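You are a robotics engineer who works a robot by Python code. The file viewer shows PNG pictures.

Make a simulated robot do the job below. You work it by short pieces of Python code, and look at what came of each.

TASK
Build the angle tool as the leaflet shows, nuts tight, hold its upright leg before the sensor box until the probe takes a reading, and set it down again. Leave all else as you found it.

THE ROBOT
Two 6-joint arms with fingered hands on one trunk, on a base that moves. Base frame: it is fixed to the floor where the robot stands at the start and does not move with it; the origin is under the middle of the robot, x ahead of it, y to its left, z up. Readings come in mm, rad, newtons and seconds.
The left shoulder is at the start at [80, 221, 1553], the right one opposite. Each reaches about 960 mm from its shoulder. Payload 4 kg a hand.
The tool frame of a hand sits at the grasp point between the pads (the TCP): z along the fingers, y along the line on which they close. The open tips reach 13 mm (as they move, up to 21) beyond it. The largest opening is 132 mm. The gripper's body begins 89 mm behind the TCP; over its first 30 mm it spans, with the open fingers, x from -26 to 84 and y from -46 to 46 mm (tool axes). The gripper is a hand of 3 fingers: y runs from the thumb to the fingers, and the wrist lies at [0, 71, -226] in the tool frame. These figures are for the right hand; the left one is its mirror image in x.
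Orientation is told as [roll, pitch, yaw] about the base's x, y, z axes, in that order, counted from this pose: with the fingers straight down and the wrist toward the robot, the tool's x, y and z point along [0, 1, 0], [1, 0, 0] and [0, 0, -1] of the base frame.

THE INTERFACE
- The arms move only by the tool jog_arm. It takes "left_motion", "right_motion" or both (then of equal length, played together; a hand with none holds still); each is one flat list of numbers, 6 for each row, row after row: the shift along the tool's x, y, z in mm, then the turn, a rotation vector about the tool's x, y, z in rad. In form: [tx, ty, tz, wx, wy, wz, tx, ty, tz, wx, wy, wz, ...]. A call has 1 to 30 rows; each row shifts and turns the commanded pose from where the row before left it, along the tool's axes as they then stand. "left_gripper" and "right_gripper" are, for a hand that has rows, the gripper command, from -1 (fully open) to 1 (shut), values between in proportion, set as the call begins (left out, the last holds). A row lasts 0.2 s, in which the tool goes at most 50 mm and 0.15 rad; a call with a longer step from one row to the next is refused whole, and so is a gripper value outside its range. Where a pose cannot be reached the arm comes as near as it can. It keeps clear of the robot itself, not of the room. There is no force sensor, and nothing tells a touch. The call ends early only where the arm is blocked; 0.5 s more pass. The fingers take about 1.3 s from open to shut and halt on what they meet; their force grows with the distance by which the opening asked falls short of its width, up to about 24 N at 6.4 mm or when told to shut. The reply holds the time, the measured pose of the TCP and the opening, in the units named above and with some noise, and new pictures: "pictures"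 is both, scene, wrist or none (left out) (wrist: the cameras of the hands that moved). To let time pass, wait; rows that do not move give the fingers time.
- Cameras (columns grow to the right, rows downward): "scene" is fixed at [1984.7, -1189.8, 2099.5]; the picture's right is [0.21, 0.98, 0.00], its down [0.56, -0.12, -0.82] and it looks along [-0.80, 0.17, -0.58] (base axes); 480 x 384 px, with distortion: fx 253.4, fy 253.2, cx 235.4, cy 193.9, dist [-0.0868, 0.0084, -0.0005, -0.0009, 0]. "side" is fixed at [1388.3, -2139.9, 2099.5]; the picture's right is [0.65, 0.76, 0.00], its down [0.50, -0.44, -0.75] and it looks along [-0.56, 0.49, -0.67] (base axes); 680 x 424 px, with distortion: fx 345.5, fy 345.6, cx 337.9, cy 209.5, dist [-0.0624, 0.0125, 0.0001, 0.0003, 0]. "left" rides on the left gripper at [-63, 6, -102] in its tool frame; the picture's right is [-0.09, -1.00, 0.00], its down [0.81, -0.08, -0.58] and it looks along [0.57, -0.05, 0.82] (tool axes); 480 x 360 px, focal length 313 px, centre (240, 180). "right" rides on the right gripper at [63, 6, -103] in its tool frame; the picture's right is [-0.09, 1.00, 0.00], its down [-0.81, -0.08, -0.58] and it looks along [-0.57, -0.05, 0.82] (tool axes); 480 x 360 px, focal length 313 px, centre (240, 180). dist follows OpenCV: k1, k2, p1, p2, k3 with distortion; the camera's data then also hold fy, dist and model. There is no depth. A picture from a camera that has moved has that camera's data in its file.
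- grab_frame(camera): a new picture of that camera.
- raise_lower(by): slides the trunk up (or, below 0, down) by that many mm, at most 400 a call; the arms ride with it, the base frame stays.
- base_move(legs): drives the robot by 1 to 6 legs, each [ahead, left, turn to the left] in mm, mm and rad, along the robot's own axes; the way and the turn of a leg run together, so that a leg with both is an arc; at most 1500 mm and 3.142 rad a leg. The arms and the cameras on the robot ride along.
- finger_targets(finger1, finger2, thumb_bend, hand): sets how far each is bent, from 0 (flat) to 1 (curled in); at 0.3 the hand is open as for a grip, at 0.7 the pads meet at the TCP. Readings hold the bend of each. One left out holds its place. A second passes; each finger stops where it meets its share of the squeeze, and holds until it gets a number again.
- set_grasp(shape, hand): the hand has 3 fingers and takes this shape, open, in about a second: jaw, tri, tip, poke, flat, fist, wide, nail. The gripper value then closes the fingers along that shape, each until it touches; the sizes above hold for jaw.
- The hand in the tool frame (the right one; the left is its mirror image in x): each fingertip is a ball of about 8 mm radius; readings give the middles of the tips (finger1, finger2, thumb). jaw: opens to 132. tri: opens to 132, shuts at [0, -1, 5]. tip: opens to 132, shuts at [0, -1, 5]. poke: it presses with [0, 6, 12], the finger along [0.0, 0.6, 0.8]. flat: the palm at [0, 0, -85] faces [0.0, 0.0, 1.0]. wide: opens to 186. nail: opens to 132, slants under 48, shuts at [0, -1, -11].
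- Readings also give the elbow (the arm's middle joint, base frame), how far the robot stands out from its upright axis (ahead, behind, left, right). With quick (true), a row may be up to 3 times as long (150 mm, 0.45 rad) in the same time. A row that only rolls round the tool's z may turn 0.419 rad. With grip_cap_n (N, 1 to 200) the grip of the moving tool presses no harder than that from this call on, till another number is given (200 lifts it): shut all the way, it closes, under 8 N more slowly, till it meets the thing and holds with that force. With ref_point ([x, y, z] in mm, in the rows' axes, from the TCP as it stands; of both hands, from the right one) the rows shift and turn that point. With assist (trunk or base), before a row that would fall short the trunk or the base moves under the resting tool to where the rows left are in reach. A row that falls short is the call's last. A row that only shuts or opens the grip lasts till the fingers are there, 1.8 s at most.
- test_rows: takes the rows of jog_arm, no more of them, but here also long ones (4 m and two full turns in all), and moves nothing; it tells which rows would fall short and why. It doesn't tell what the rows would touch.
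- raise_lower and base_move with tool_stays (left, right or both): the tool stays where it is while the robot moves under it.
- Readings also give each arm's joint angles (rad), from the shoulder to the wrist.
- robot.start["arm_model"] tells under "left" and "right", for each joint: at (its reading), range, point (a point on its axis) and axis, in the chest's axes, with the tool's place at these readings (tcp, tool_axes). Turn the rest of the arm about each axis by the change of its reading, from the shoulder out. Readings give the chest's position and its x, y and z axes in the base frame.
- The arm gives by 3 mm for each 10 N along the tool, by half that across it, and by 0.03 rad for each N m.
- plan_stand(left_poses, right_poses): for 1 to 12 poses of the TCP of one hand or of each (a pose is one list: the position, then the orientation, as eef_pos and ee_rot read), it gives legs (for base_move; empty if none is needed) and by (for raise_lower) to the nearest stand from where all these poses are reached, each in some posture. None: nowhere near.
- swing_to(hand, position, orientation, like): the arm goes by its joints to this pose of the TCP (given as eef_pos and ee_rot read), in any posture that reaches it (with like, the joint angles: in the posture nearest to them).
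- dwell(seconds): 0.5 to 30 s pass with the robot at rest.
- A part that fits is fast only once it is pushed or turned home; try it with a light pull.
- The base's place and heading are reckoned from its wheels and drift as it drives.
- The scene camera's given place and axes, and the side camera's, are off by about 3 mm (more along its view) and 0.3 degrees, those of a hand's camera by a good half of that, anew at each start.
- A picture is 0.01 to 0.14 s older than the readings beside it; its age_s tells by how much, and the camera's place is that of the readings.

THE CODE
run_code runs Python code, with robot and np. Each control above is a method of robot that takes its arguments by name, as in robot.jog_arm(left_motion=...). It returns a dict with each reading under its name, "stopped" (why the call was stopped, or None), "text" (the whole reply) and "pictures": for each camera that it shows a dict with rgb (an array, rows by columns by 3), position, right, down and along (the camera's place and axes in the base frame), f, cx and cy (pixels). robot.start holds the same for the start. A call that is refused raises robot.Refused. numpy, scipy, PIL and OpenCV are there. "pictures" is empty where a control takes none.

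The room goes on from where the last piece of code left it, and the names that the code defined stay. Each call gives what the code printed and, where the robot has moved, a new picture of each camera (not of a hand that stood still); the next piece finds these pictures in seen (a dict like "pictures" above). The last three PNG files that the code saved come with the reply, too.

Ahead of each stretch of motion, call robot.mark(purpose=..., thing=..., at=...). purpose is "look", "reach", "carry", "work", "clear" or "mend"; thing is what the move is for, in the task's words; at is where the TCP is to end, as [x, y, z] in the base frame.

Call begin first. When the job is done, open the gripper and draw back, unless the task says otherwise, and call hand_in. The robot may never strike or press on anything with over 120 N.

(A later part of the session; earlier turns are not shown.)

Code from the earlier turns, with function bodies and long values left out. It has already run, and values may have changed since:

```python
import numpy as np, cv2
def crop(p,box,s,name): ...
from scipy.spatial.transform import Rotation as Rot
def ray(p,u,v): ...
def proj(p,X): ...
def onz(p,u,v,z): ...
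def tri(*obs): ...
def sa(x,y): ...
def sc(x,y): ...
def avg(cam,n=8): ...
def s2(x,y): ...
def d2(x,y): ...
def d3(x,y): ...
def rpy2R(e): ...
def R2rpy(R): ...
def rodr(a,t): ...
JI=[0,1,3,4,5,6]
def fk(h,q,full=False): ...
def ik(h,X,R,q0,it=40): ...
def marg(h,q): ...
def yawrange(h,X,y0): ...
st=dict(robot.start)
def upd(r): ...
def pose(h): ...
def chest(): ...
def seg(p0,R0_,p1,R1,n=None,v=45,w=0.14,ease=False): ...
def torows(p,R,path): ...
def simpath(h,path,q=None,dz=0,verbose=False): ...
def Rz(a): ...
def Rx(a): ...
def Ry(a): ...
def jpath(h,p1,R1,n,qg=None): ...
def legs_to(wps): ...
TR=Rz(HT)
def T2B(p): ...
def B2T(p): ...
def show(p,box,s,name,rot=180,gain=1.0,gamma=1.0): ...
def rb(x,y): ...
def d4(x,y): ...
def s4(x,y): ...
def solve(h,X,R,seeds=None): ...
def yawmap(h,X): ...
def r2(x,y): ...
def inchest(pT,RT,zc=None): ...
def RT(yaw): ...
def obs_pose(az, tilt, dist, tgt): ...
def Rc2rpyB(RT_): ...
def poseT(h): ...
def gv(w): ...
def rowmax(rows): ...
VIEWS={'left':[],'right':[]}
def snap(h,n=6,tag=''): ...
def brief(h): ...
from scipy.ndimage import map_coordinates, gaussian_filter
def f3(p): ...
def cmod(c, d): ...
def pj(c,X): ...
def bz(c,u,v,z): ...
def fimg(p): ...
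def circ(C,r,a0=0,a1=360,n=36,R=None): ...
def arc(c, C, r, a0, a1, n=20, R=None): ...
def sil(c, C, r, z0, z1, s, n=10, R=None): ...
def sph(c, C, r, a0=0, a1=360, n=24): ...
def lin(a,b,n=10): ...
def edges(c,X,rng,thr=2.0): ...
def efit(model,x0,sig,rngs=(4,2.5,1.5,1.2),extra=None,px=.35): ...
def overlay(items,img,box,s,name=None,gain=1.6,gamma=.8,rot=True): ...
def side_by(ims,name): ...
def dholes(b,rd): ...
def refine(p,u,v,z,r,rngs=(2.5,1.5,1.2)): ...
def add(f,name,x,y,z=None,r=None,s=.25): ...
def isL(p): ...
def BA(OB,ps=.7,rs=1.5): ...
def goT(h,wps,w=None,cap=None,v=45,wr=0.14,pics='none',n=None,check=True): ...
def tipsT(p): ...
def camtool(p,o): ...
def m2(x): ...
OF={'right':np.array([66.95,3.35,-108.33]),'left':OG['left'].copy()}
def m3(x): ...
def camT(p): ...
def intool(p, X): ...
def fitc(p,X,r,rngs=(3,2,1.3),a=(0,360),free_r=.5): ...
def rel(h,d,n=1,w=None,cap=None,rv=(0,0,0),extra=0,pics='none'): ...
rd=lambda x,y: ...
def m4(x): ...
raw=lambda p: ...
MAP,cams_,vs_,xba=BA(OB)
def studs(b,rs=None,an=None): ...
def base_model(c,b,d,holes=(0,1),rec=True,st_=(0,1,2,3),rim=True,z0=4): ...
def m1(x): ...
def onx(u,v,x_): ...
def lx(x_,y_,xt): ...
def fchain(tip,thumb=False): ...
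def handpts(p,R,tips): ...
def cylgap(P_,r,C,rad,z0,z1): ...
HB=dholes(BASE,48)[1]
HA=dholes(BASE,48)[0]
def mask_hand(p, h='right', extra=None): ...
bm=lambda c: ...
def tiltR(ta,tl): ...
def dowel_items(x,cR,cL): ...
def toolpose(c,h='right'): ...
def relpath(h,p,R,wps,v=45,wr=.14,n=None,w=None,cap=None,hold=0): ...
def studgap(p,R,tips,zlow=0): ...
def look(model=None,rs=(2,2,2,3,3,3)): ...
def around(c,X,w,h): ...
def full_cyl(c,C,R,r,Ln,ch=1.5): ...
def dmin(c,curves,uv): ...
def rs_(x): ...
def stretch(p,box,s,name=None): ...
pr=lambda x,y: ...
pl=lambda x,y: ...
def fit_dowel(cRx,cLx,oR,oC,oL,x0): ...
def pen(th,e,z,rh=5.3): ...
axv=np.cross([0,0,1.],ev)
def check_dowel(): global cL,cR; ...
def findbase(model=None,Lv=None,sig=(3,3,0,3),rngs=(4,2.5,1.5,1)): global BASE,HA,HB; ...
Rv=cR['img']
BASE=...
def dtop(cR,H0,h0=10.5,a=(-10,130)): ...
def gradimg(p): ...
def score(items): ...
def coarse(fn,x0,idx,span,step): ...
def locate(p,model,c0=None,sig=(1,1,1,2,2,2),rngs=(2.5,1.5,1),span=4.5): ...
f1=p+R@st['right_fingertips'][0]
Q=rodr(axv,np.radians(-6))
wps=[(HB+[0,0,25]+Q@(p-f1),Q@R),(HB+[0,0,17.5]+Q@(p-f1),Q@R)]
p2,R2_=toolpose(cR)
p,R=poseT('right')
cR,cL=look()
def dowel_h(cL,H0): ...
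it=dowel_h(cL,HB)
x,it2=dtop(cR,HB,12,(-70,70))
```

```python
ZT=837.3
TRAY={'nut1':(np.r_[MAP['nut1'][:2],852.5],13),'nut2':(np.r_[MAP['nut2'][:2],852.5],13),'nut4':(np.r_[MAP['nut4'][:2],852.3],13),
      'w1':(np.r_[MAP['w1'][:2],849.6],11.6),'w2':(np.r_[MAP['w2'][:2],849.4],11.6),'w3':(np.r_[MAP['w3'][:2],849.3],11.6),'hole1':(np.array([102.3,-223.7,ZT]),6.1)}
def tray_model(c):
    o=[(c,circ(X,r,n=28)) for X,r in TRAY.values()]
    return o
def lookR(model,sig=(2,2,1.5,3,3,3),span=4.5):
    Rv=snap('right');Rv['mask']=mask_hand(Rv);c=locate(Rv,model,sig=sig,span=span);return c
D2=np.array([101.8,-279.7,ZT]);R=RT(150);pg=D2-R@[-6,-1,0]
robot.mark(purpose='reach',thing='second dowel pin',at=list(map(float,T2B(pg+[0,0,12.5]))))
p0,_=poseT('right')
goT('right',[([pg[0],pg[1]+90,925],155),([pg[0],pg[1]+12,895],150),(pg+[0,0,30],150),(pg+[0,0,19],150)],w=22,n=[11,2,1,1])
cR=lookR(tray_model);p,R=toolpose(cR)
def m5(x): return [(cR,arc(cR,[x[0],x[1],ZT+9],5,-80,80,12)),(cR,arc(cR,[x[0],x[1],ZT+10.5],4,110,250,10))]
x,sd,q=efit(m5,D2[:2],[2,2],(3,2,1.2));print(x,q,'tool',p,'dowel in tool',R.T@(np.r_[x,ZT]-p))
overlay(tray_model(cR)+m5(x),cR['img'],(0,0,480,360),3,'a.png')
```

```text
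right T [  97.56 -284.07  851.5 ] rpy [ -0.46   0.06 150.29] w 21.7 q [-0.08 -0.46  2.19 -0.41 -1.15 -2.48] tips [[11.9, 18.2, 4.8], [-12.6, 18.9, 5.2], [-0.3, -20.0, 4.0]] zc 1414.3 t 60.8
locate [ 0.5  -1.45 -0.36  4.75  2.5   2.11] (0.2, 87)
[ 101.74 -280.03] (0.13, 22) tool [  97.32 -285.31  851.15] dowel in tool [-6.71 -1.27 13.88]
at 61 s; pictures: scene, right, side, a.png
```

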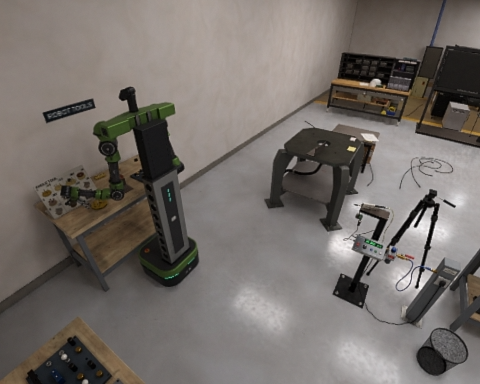

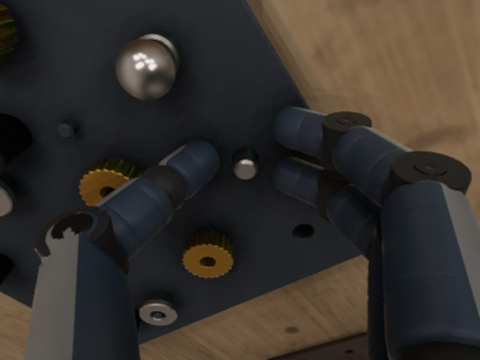

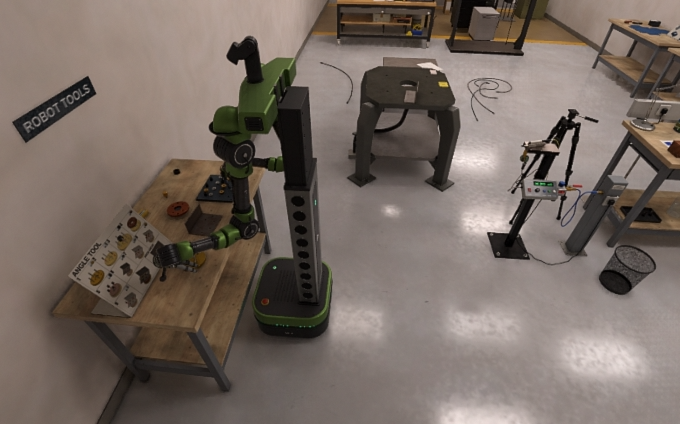

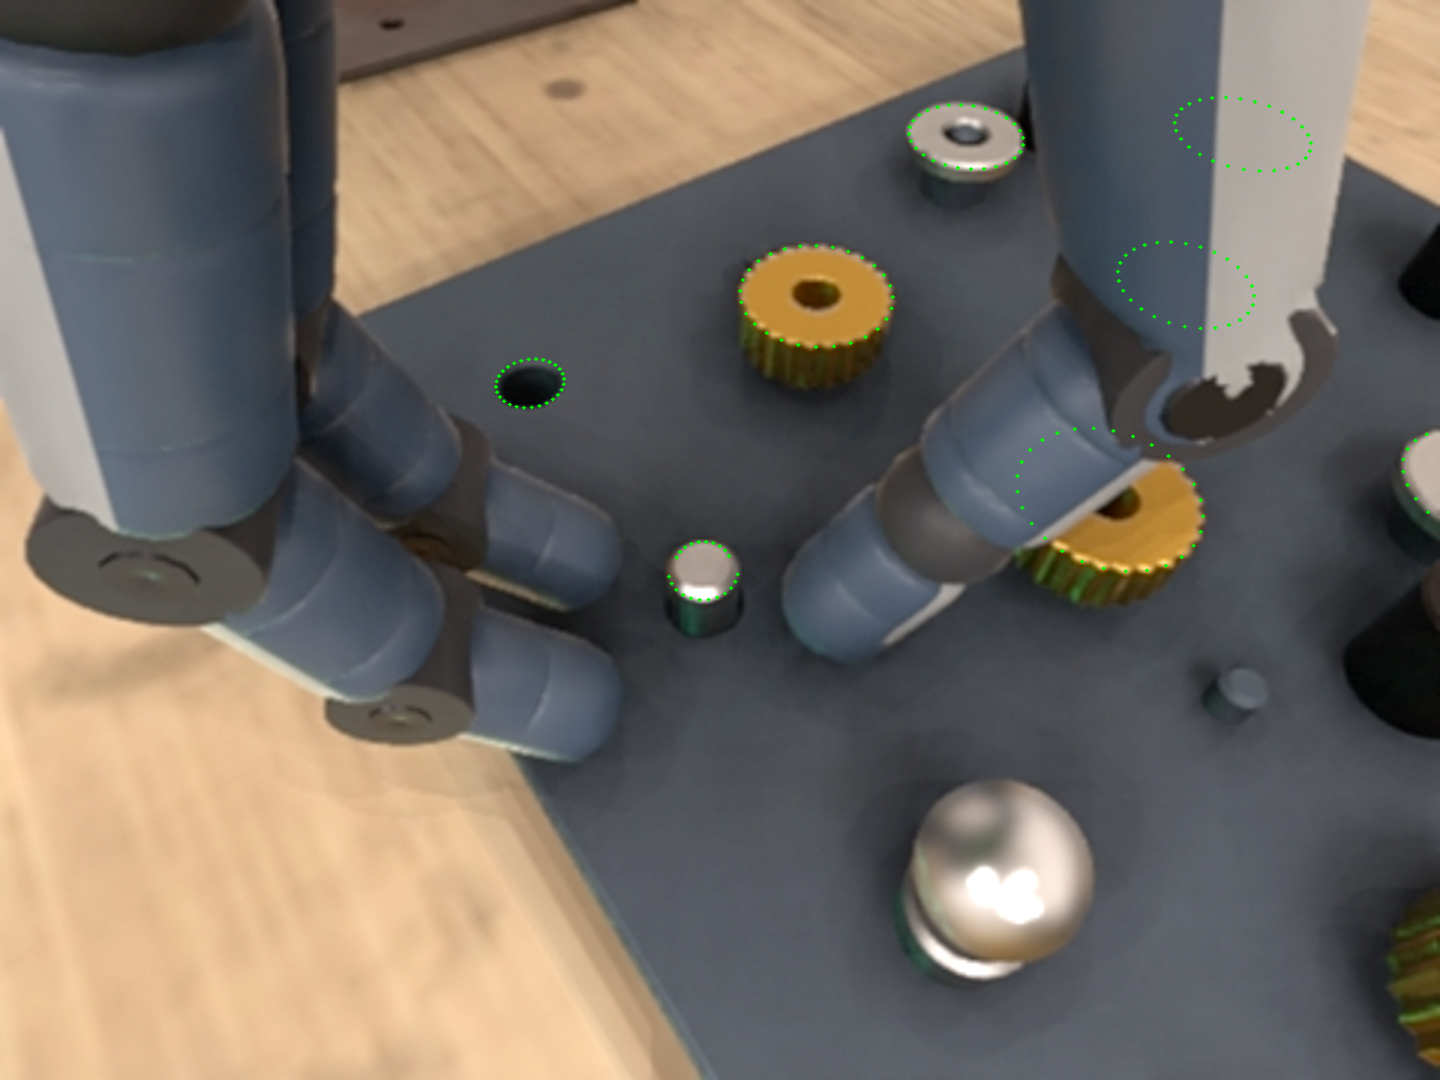

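```python
# own account of the commanded pose (T frame)
CMD={'right':(p.copy(),R.copy()),'left':poseT('left')}
pe,Re_=pg+[0,0,19],RT(150);G=R@Re_.T      # frame assumed in the last call -> new account
ps_,Rs_=np.array([126.54,301.77,938.8]),rpy2R(np.radians([.23,-.23,-178.09]))
OFF={'tray':(np.zeros(3),np.eye(3))}
cy,Ry_=p+G@(ps_-pe),G@Rs_;ay=ps_+[.48,-1.84,-.99]
OFF['base']=(cy-ay,np.eye(3));print(OFF['base'][0],np.degrees(Rot.from_matrix(Ry_@Rs_.T).as_rotvec()))
def run(paths,w=None,cap=None,hold=0,quiet=False,check=True,**extra):
    # paths: {hand: [(p,R),...]} commanded poses in T
    kw=dict(pictures='none',**extra)
    for h,path in paths.items():
        p0,R0_=CMD[h]
        if check:
            ms,q=simpath(h,[(T2B(a),TR@b) for a,b in path])
            if min(ms)<0.02: print('MARGIN',h,[float(m) for m in ms]);raise Exception('reach')
        kw[h+'_motion']=torows(p0,R0_,path)+[0.]*6*hold
        if w is not None and (not isinstance(w,dict) or h in w): kw[h+'_gripper']=gv(w[h] if isinstance(w,dict) else w)
    if cap is not None: kw['grip_cap_n']=cap
    r=upd(robot.jog_arm(**kw))
    bad=r.get('stopped') or any('short' in l for l in r['text'].split('\n'))
    for h,path in paths.items():
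        CMD[h]=(np.array(path[-1][0],float),path[-1][1])
        if bad: print(r['text']);CMD[h]=poseT(h)
        if not quiet: brief(h)
    return r
def mkpath(h,wps,n=None,v=45,wr=.14):
    p,R=CMD[h];path=[]
    for k,(p1,R1) in enumerate(wps):
        p1=np.array(p1,float);R1=RT(R1) if np.isscalar(R1) else R1
        path+=seg(p,R,p1,R1,n=None if n is None else n[k],v=v,w=wr);p,R=p1,R1
    return path
def go(h,wps,n=None,v=45,wr=.14,**k): return run({h:mkpath(h,wps,n,v,wr)},**k)
def nudge(h,ds,n=None,**k):
    p,R=CMD[h];return go(h,[(p+np.array(d,float),R) for d in ds],n,**k)
nudge('right',[R@[-.6,-.3,1.1]],cap=5)
r=upd(robot.finger_targets(hand='right',finger2=0.70,thumb_bend=0.68));brief('right');print(st['right_bend'])
Rv=snap('right');show(Rv,(190,110,310,210),10,'b.png',gain=1.9,gamma=.8)
```

```text
[-3.34  0.54 -0.7 ] [0.34 0.07 0.23]
right T [  99.06 -284.82  850.6 ] rpy [ -0.46   0.06 150.29] w 21.7 q [-0.08 -0.45  2.18 -0.41 -1.15 -2.48] tips [[11.9, 18.2, 4.8], [-12.6, 18.9, 5.2], [-0.3, -20.0, 4.0]] zc 1414.3 t 61.3
right T [  99.73 -282.83  850.5 ] rpy [ -0.46  -0.06 150.4 ] w 17.3 q [-0.08 -0.45  2.18 -0.4  -1.15 -2.48] tips [[11.9, 18.2, 4.8], [-12.7, 13.9, 6.1], [-0.4, -10.2, 2.9]] zc 1414.3 t 62.7
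[0.63, 0.66, 0.68]
at 63 s; pictures: scene, right, side, b.png
```

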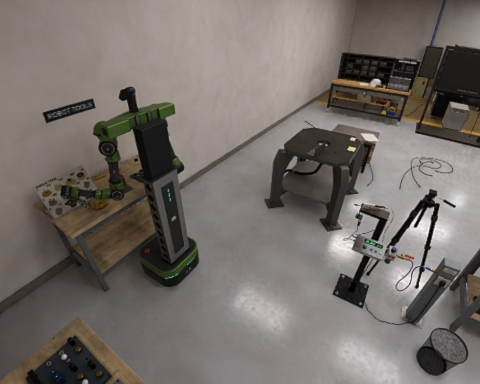

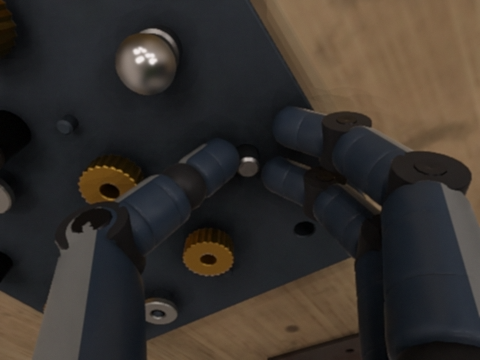

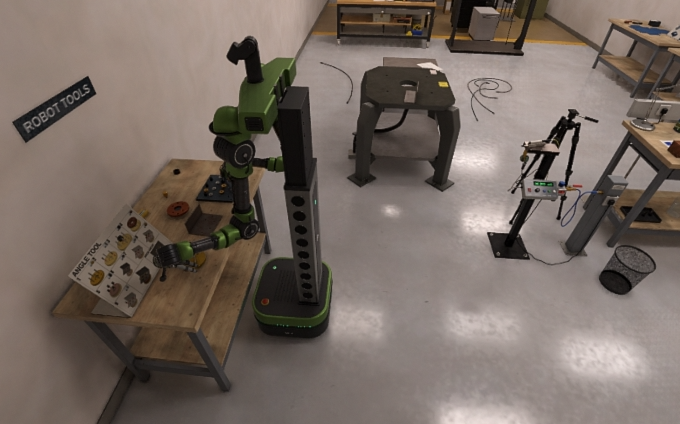

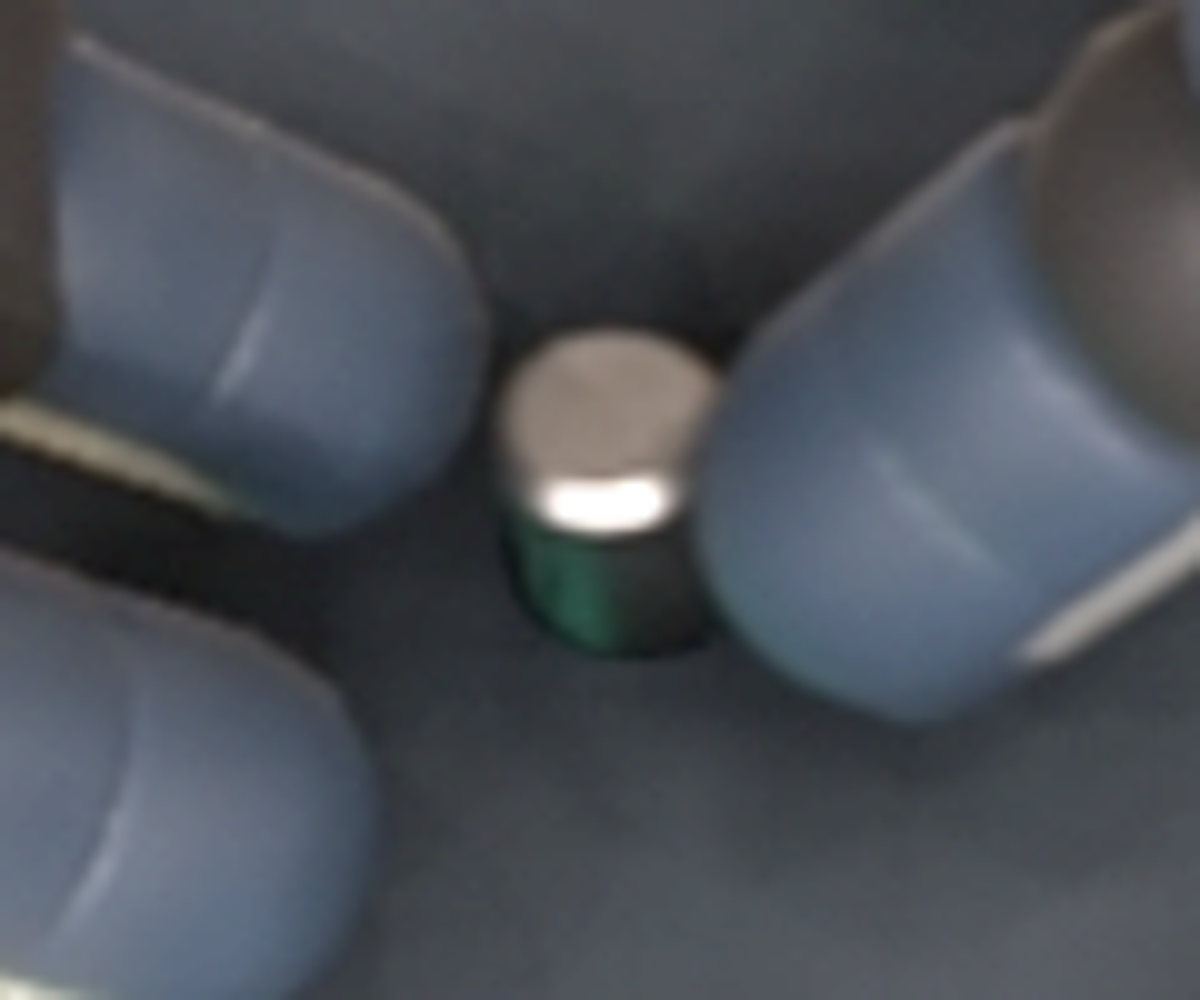

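```python
def fit_tips(p,tips,which=(0,1,2)):
    c=camtool(p,OF['right']);out=[]
    for k in which:
        t=np.array(tips[k],float);xx=[12,-12,0][k];a=[(110,240),(130,250),(-60,50)][k]
        x,sd,q=efit(lambda x:[(c,sph(c,[xx,x[0],x[1]],7.95,a[0],a[1],16))],t[1:],[2,2],(3,2,1.2));out.append([xx,x[0],x[1]])
    return np.array(out)
print(fit_tips(Rv,st['right_fingertips']))
for v in VIEWS['right']:
    if v['tag'] in('dowel1 down','dowel1 grip','dowel1 up'): print(v['tag'],fit_tips(v,v['tips']).ravel(),v['tips'].ravel())
print('before',fit_tips(cR['img'],cR['img']['tips']).ravel())
Rv['mask']=mask_hand(Rv);cR=locate(Rv,tray_model,sig=(2,2,1.5,3,3,3));del Rv['mask'];p,R=toolpose(cR)
x,sd,q=efit(m5,D2[:2],[2,2],(3,2,1.2));print(x,q,'tool',p,'dowel in tool',R.T@(np.r_[x,ZT]-p))
```

```text
[[ 12.    18.84   3.61]
 [-12.    13.28   6.23]
 [  0.   -10.29   2.48]]
dowel1 down [ 12.    17.46   3.19 -12.    17.56   4.96   0.   -18.21   3.71] [ 12.2  18.3   4.9 -11.9  16.9   4.2   0.6 -18.7   4.1]
dowel1 grip [ 12.    11.61   3.59 -12.     4.63   4.54   0.    -9.53   2.79] [ 12.1  11.9   4.3 -11.9   5.2   3.7   0.3 -10.1   4.3]
dowel1 up [ 12.    11.12   4.27 -12.     3.23   3.52   0.    -7.    -0.92] [ 12.3  10.6   4.7 -12.    2.6   2.9   0.5  -7.8   3.2]
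numpy/_core/fromnumeric.py:3860: RuntimeWarning: Mean of empty slice.
  return _methods._mean(a, axis=axis, dtype=dtype,
numpy/_core/_methods.py:144: RuntimeWarning: invalid value encountered in scalar divide
  ret = ret.dtype.type(ret / rcount)
before [ 12.   18.2   4.8 -12.   18.9   5.2   0.  -20.    4. ]
locate [-0.67 -1.1   0.44  3.94  1.4   4.28] (0.24, 91)
[ 100.86 -278.96] (0.13, 17) tool [  98.45 -284.    851.16] dowel in tool [-5.51  0.36 13.89]
at 63 s; pictures: none, as the robot has not moved
```

```python
def about(h,pt_tool,Q,shift=(0,0,0)):   # commanded pose turned by Q (T axes) about a tool point
    p,R=CMD[h];c=p+R@np.array(pt_tool,float);return c+Q@(p-c)+np.array(shift,float),Q@R
pc,Rc_m=CMD['right'];Q=rodr(Rc_m[:,0],np.radians(8))
print('thumb dz',((Q@Rc_m-Rc_m)@np.array([12,-23.6,-3.7]))[2])
if ((Q@Rc_m-Rc_m)@np.array([12,-23.6,-3.7]))[2]>0: Q=Q.T
go('right',[about('right',[-12,13.3,6.2],Q,Rc_m@[-.2,-1.6,-.2])],n=[3])
r=upd(robot.finger_targets(hand='right',finger2=0.688));brief('right');print(st['right_bend'])
Rv=snap('right');show(Rv,(190,110,310,210),10,'b.png',gain=1.9,gamma=.8)
tp=fit_tips(Rv,st['right_fingertips']);print(tp)
Rv['mask']=mask_hand(Rv);cR=locate(Rv,tray_model,sig=(2,2,1.5,3,3,3));del Rv['mask'];p,R=toolpose(cR)
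x,sd,q=efit(m5,D2[:2],[2,2],(3,2,1.2));print(x,q,'tips from dowel foot',[p+R@t-np.r_[x,ZT] for t in tp])
```

```text
thumb dz 3.251363136319989
right T [ 101.73 -283.65  850.3 ] rpy [ -0.57  -7.51 150.4 ] w 16.9 q [-0.01 -0.37  2.15 -0.28 -1.28 -2.6 ] tips [[11.9, 18.2, 4.8], [-11.4, 11.2, 6.1], [0.4, -11.4, 3.8]] zc 1414.4 t 64.1
right T [ 102.72 -284.2   852.2 ] rpy [ -0.46  -7.62 150.4 ] w 18.1 q [-0.01 -0.37  2.15 -0.28 -1.29 -2.6 ] tips [[11.9, 18.2, 4.8], [-12.3, 11.6, 4.7], [0.2, -12.4, 4.3]] zc 1415.1 t 65.1
[0.63, 0.68, 0.68]
[[ 12.    18.75   3.75]
 [-12.    10.88   5.52]
 [  0.   -10.94   3.32]]
locate [-0.85 -0.54 -0.38  4.2  -0.44  2.28] (0.23, 67)
[ 102.07 -280.37] (0.25, 20) tips from dowel foot [array([-23.7 ,  -5.02,  13.21]), array([-5.21, 12.06, 10.5 ]), array([ 7.85, -9.24,  9.67])]
at 65 s; pictures: scene, right, side, b.png
```

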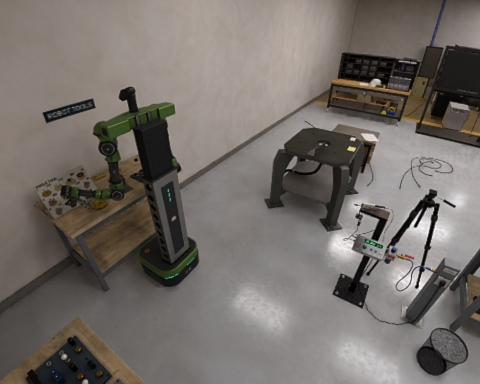

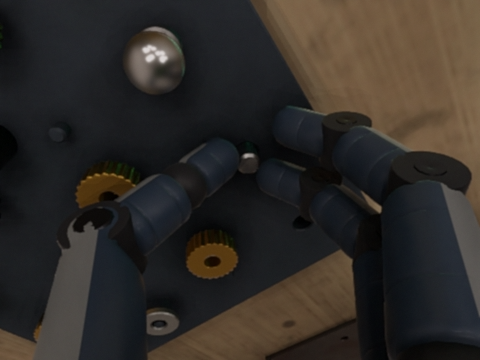

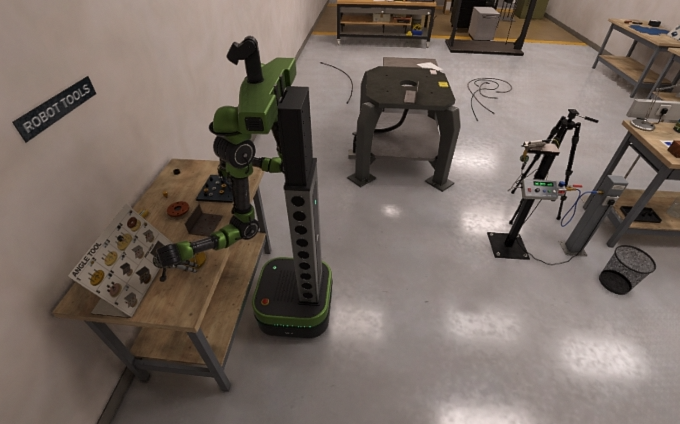

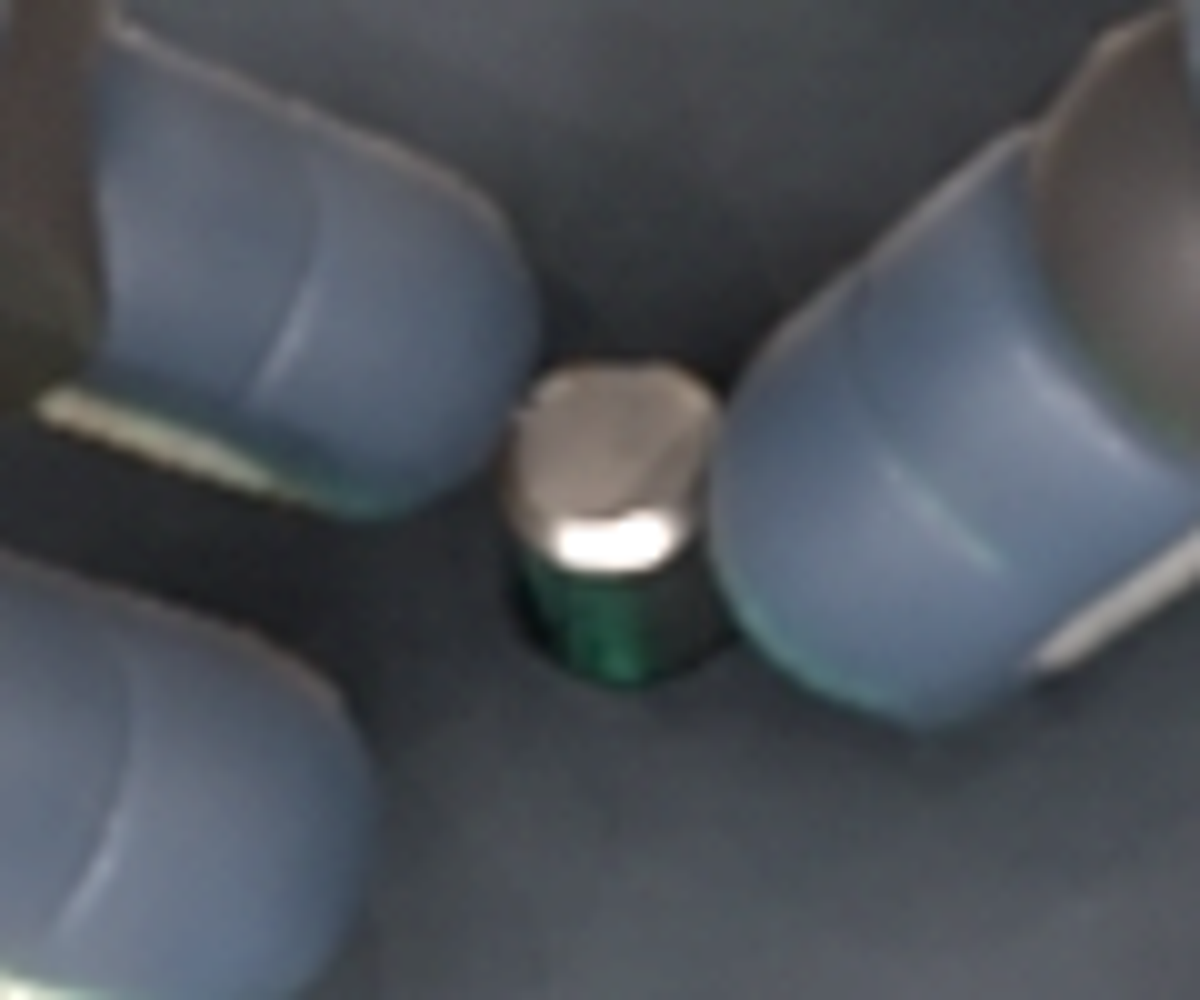

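```python
def grip_state():
    global cR
    Rv=snap('right');show(Rv,(190,110,310,210),10,'b.png',gain=1.9,gamma=.8)
    tp=fit_tips(Rv,st['right_fingertips']);print(tp.ravel())
    Rv['mask']=mask_hand(Rv);cR=locate(Rv,tray_model,sig=(2,2,1.5,3,3,3));del Rv['mask'];p,R=toolpose(cR)
    x,sd,q=efit(m5,D2[:2],[2,2],(3,2,1.2));print(x,q,'tool',p,'cmd',CMD['right'][0],'tips from dowel foot',[p+R@t-np.r_[x,ZT] for t in tp])
nudge('right',[[0,0,-2.2]],n=[2]);grip_state()
```

```text
right T [ 103.01 -284.33  851.8 ] rpy [ -0.46  -7.45 150.4 ] w 17.9 q [-0.01 -0.37  2.15 -0.28 -1.28 -2.6 ] tips [[11.9, 18.2, 4.8], [-12.3, 11.6, 4.7], [0.2, -12.4, 4.3]] zc 1415.2 t 65.8
[ 12.    18.74   3.8  -12.    11.02   5.46   0.   -10.84   3.88]
locate [-1.37 -0.44 -0.46  4.24 -0.07  2.17] (0.2, 67)
[ 102.04 -280.34] (0.21, 22) tool [ 101.19 -284.54  851.35] cmd [ 100.   -285.91  846.14] tips from dowel foot [array([-23.36,  -5.11,  12.71]), array([-4.98, 12.03, 10.16]), array([ 8.04, -9.26,  8.76])]
at 66 s; pictures: scene, side, b.png
```

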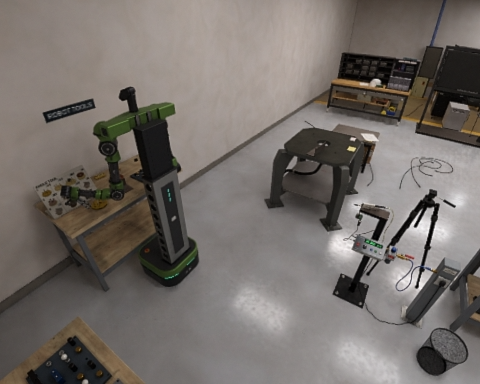

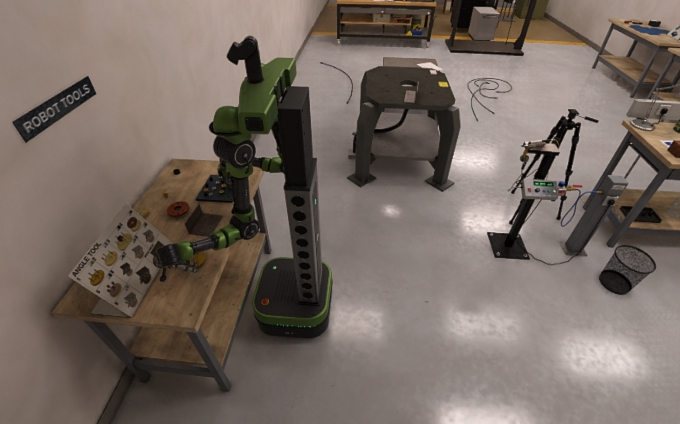

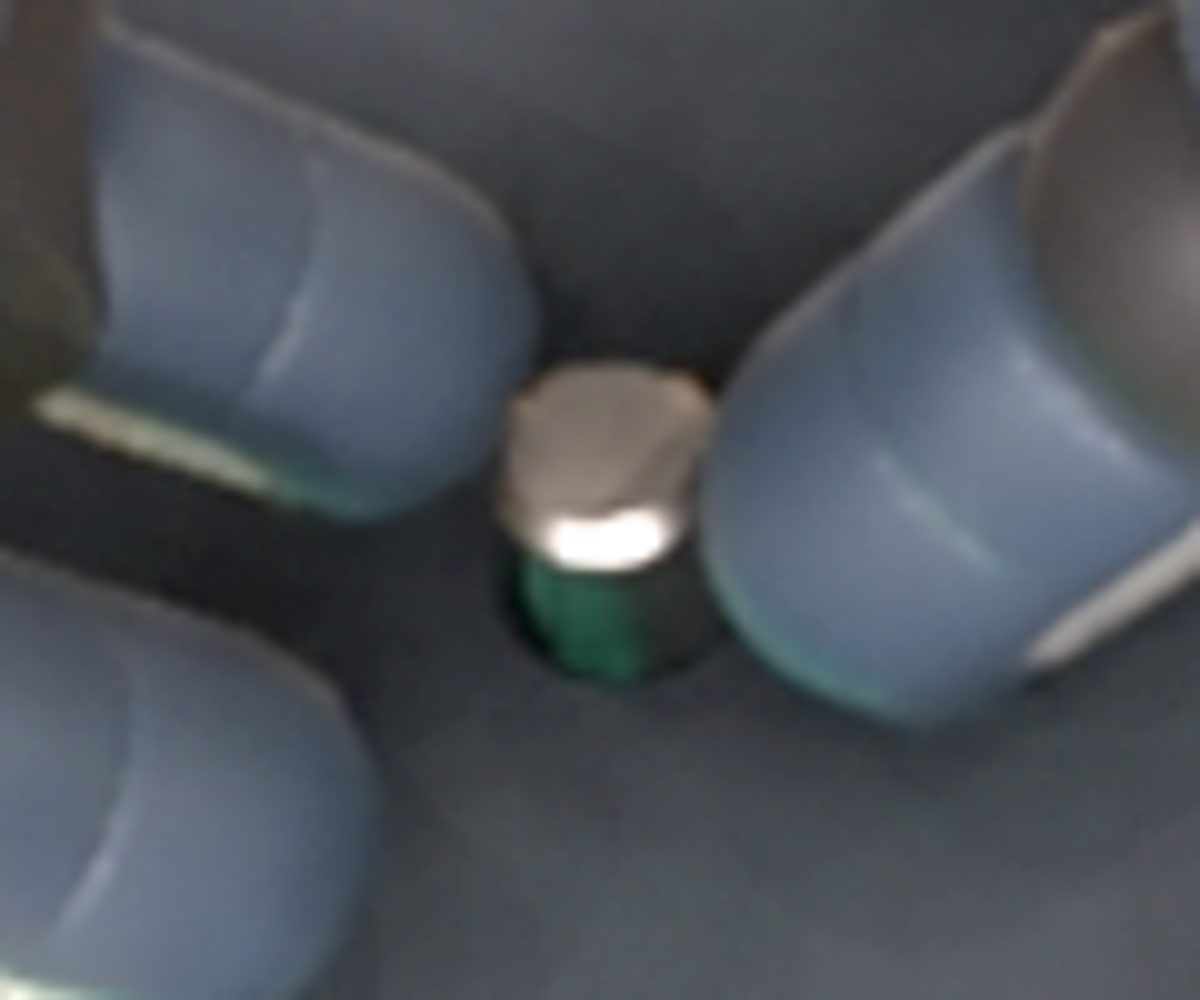

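```python
np.set_printoptions(precision=3)
c_,C_=chest();print(c_,C_[:,2])
for v in VIEWS['right'][2:]:
    x,r=fk('right',v['q']);X=B2T(C_@x+c_)
    loc=toolpose(v['cam'])[0] if 'cam' in v else None
    print(v['t'],v['q'][JI],'read',B2T(v['tcp']).round(1),'fk-read',(X-B2T(v['tcp'])).round(1),'loc-read',None if loc is None else (loc-B2T(v['tcp'])).round(1))
np.set_printoptions(precision=2)
Lv=snap('left');show(Lv,(200,255,270,305),16,'c.png',gain=1.5,gamma=.8)
```

```text
[  185.2 -1465.6  1415.2] [ 0.001 -0.001  1.   ]
33.8 [-0.372 -0.389  2.208 -0.541 -1.367 -2.258] read [ 103.5 -218.6  874.9] fk-read [-5.7  0.6  2.3] loc-read None
33.8 [-0.372 -0.389  2.208 -0.541 -1.367 -2.258] read [ 103.5 -218.6  874.9] fk-read [-5.7  0.6  2.3] loc-read None
35.2 [-0.377 -0.389  2.145 -0.55  -1.314 -2.22 ] read [ 106.1 -217.2  852.1] fk-read [-6.3  1.5  3.6] loc-read None
37.4 [-0.374 -0.389  2.138 -0.55  -1.304 -2.22 ] read [ 105.6 -218.   849.6] fk-read [-4.9  1.8  3.8] loc-read None
38.8 [-0.375 -0.374  2.255 -0.536 -1.419 -2.286] read [ 104.3 -216.6  893.9] fk-read [-4.6  0.5  2.9] loc-read None
42.3 [-1.187  0.641  1.077 -0.62  -1.403 -2.025] read [117.6 293.2 920.9] fk-read [-5.6 -0.1  4.3] loc-read [ 0.5 -0.1 -0.7]
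44.7 [-1.143  0.846  0.548 -0.522 -1.223 -1.981] read [120.1 296.4 861.3] fk-read [-4.9 -0.5  3.7] loc-read [ 0.7 -0.2 -0.3]
44.7 [-1.143  0.846  0.548 -0.522 -1.223 -1.981] read [120.1 296.4 861.3] fk-read [-4.9 -0.5  3.7] loc-read None
45.6 [-1.143  0.866  0.511 -0.525 -1.21  -1.972] read [121.6 297.9 861.7] fk-read [-5.5 -0.   3.9] loc-read [-0.2  0.4 -0.5]
45.6 [-1.143  0.866  0.511 -0.525 -1.21  -1.972] read [121.6 297.9 861.7] fk-read [-5.5 -0.   3.9] loc-read None
47.0 [-1.145  0.808  0.616 -0.517 -1.25  -1.995] read [117.6 290.5 859.7] fk-read [-6.1  0.6  3.8] loc-read [-0.6  0.8 -0.7]
48.1 [-1.145  0.846  0.536 -0.524 -1.216 -1.974] read [118.1 294.1 858.2] fk-read [-4.9  0.7  2.9] loc-read [-1.1 -1.3 -1.1]
49.4 [-1.145  0.846  0.536 -0.524 -1.216 -1.972] read [118.2 294.4 858.3] fk-read [-5.   0.5  2.8] loc-read [ 0.2 -0.4 -1. ]
50.8 [-1.143  0.915  0.403 -0.536 -1.161 -1.941] read [122.9 300.6 857.4] fk-read [-5.7  0.1  4.5] loc-read [ 0.2 -0.9  0.3]
51.8 [-1.143  0.888  0.466 -0.529 -1.189 -1.96 ] read [122.7 300.5 860.3] fk-read [-5.7 -0.4  4.7] loc-read [ 0.1 -1.3 -0.2]
53.0 [-1.141  0.934  0.379 -0.538 -1.154 -1.937] read [125.  305.4 863.1] fk-read [-5.1 -1.9  3.3] loc-read [ 0.4 -3.1 -1.2]
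54.4 [-1.147  0.789  0.639 -0.562 -1.169 -1.936] read [130.4 305.6 857.1] fk-read [-6.6  1.5  4.3] loc-read [-0.6  0.4 -0. ]
55.0 [-1.145  0.792  0.63  -0.564 -1.164 -1.934] read [130.3 306.7 857.5] fk-read [-5.3 -0.3  2.8] loc-read [-0.8 -0.7 -1.1]
56.8 [-1.182  0.693  1.037 -0.632 -1.433 -2.   ] read [126.5 301.8 938.8] fk-read [-5.8  0.3  4.3] loc-read [-0.1 -0.5 -0.8]
60.8 [-0.082 -0.457  2.187 -0.405 -1.15  -2.484] read [  97.6 -284.1  851.5] fk-read [-4.7  0.5  3.4] loc-read [-0.2 -1.2 -0.3]
62.7 [-0.084 -0.452  2.183 -0.403 -1.154 -2.482] read [  99.7 -282.8  850.5] fk-read [-5.7  0.5  3.9] loc-read [-1.3 -1.2  0.7]
65.1 [-0.009 -0.37   2.152 -0.278 -1.288 -2.602] read [ 102.7 -284.2  852.2] fk-read [-6.5  1.1  2.9] loc-read [-1.8 -0.3 -0.5]
65.8 [-0.009 -0.368  2.15  -0.279 -1.285 -2.601] read [ 103.  -284.3  851.8] fk-read [-5.3  1.1  3.2] loc-read [-1.8 -0.2 -0.5]
at 66 s; pictures: c.png
```

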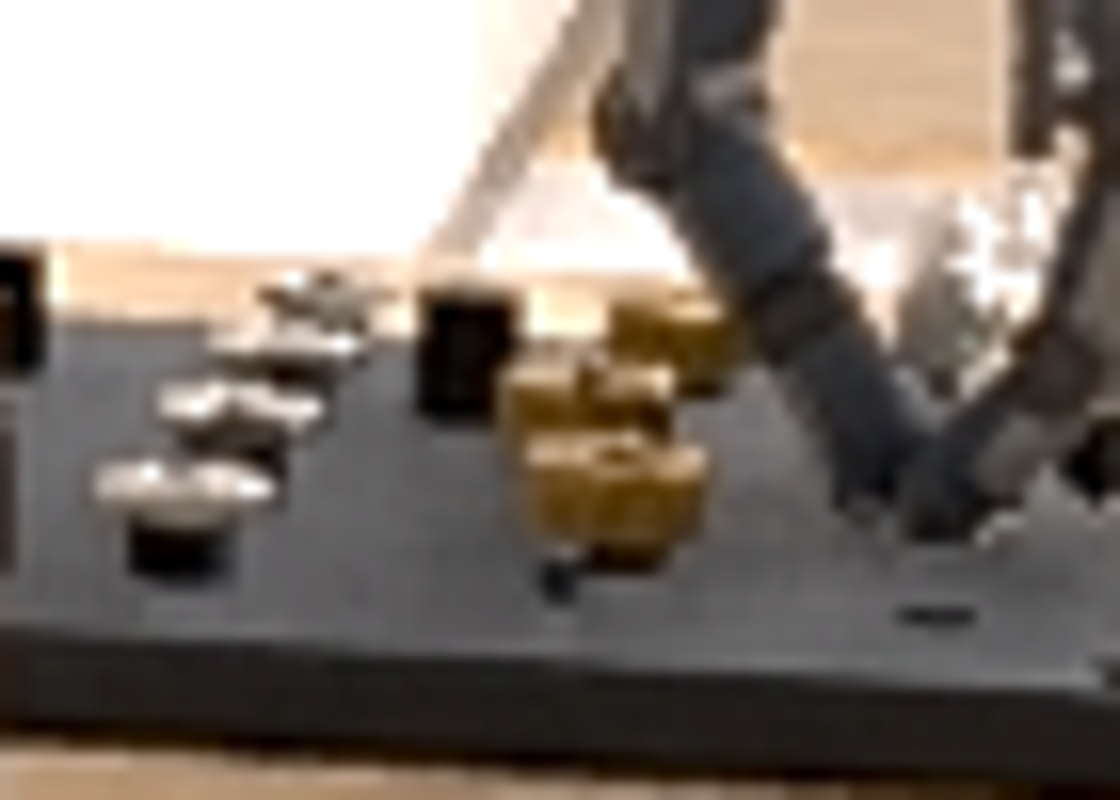

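```python
nudge('right',[[0,0,3]],n=[1])
r=upd(robot.finger_targets(hand='right',finger2=0.705));brief('right');print(st['right_bend'])
robot.mark(purpose='carry',thing='second dowel pin',at=list(map(float,T2B(HA+[0,0,22]))))
nudge('right',[[0,0,5],[0,0,12],[0,0,20]],n=[1,1,1])
grip_state()
```

```text
right T [ 102.8  -284.27  852.1 ] rpy [ -0.46  -7.62 150.4 ] w 17.8 q [-0.01 -0.37  2.15 -0.28 -1.29 -2.6 ] tips [[11.9, 18.2, 4.8], [-12.3, 11.6, 4.7], [0.2, -12.4, 4.3]] zc 1415.0 t 66.3
right T [ 102.44 -283.92  852.6 ] rpy [ -0.29  -7.62 150.34] w 18.9 q [-0.01 -0.37  2.15 -0.28 -1.29 -2.6 ] tips [[11.9, 18.2, 4.8], [-12.0, 8.3, 5.3], [0.2, -13.5, 3.5]] zc 1415.1 t 67.6
[0.63, 0.7, 0.68]
right T [ 102.11 -285.27  870.3 ] rpy [ -0.29  -7.62 150.34] w 18.8 q [-0.01 -0.36  2.2  -0.27 -1.34 -2.62] tips [[11.9, 18.2, 4.8], [-12.0, 8.3, 5.3], [0.2, -13.5, 3.5]] zc 1414.6 t 68.7
[ 12.    18.54   3.95 -12.     7.72   6.63   0.   -11.9    2.6 ]
locate [-0.64  0.3  -0.26  4.47  0.54  3.7 ] (0.17, 77)
[ 101.44 -279.37] (0.34, 22) tool [ 100.76 -284.77  870.29] cmd [ 100.   -285.91  869.14] tips from dowel foot [array([-23.04,  -6.39,  31.57]), array([-2.11,  9.28, 27.53]), array([  9.25, -11.07,  28.79])]
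at 69 s; pictures: scene, right, side, b.png
```

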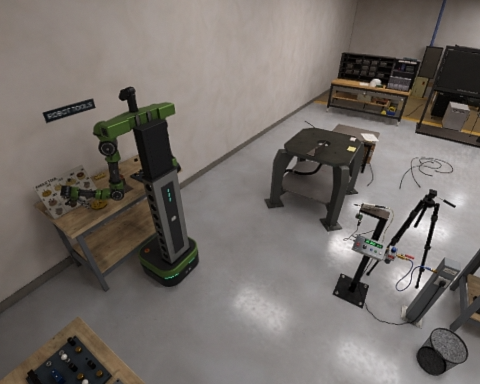

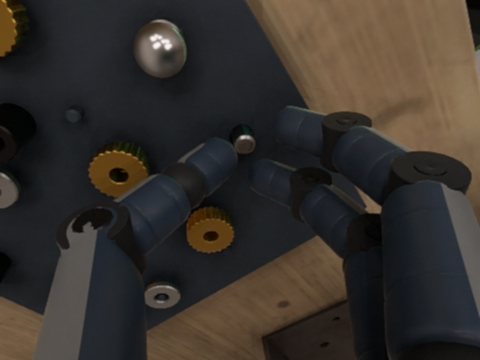

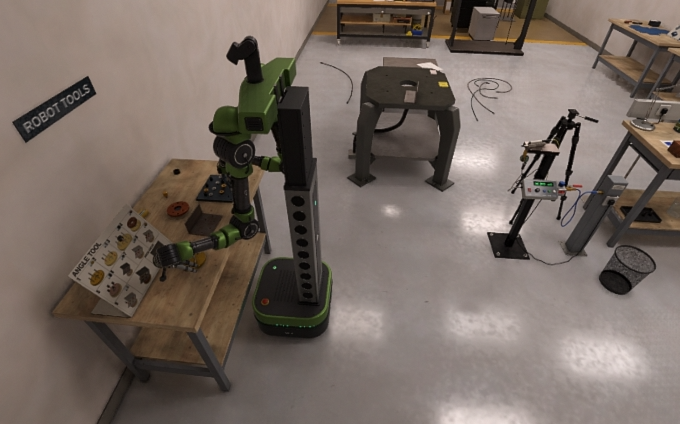

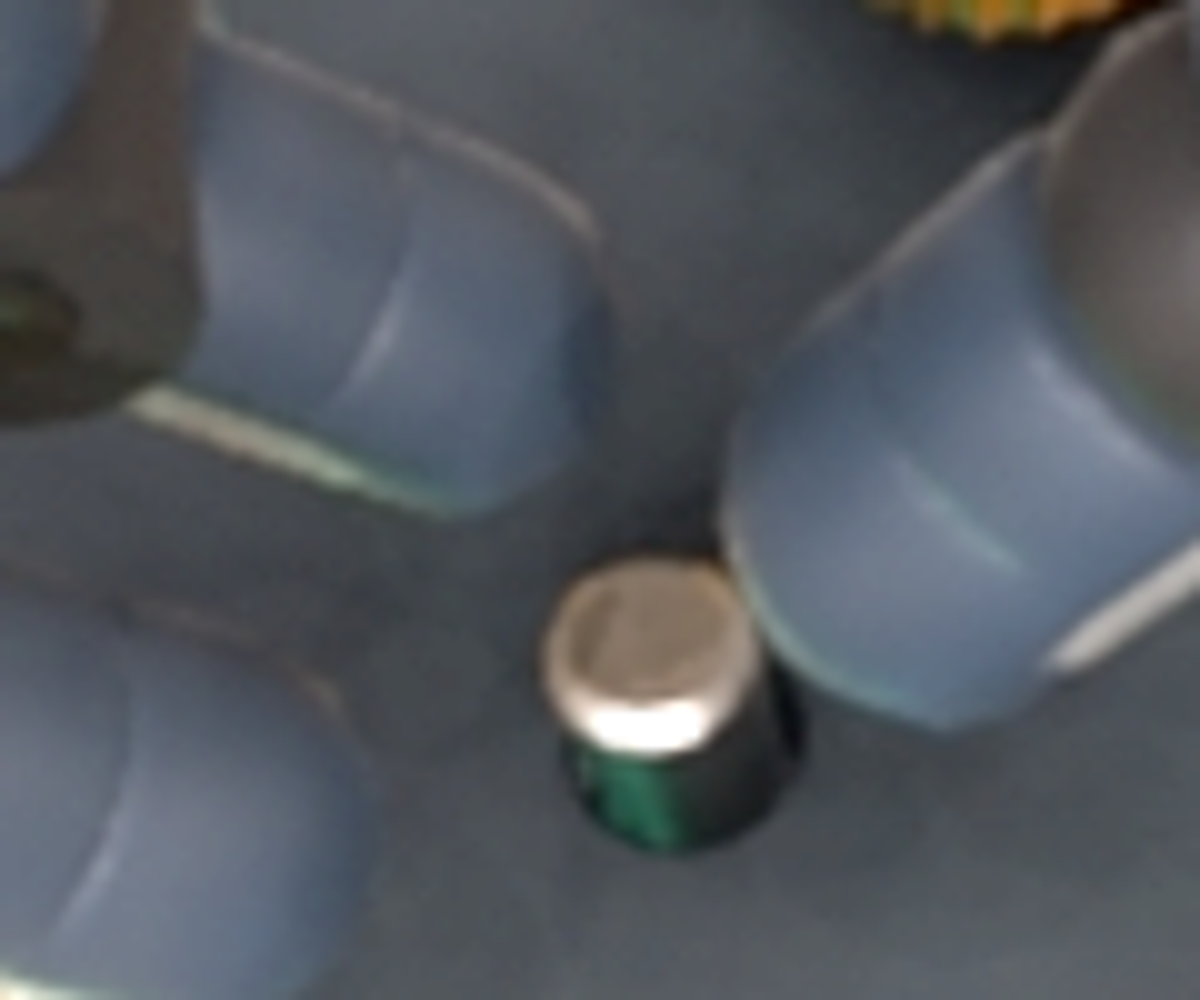

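```python
R=RT(150);pg=np.r_[101.8,-279.9,ZT]-R@[-6,-1,0]
robot.mark(purpose='mend',thing='second dowel pin',at=list(map(float,T2B(pg))))
go('right',[(pg+[0,0,52],150)],n=[2])
r=upd(robot.set_grasp(shape='nail',hand='right'));brief('right')
go('right',[(pg+[0,0,48],150),(pg+[0,0,28],150)],n=[4,4],w=24)
Rv=snap('right');show(Rv,(0,0,480,360),3,'a.png',gain=1.8,gamma=.8)
Lv=snap('left');show(Lv,(190,255,280,335),12,'c.png',gain=1.5,gamma=.8)
```

```text
right T [  98.89 -282.99  890.6 ] rpy [ -0.06   0.34 149.94] w 18.8 q [-0.1  -0.44  2.29 -0.4  -1.27 -2.52] tips [[11.9, 18.2, 4.8], [-12.0, 8.3, 5.3], [0.2, -13.5, 3.5]] zc 1414.6 t 69.7
right T [  98.74 -282.85  890.4 ] rpy [ -0.06   0.23 150.06] w 131.4 q [-0.1  -0.44  2.29 -0.4  -1.27 -2.52] tips [[13.1, 70.6, 5.5], [-12.0, 69.9, 7.2], [0.5, -74.4, 4.8]] zc 1414.6 t 70.6
right T [  98.96 -283.2   867.1 ] rpy [ -0.06   0.23 149.94] w 25.9 q [-0.1  -0.45  2.23 -0.41 -1.2  -2.49] tips [[12.2, 21.0, -11.3], [-12.1, 21.0, -11.0], [0.4, -21.1, -13.0]] zc 1414.6 t 72.9
at 73 s; pictures: scene, right, side, a.png, c.png
```

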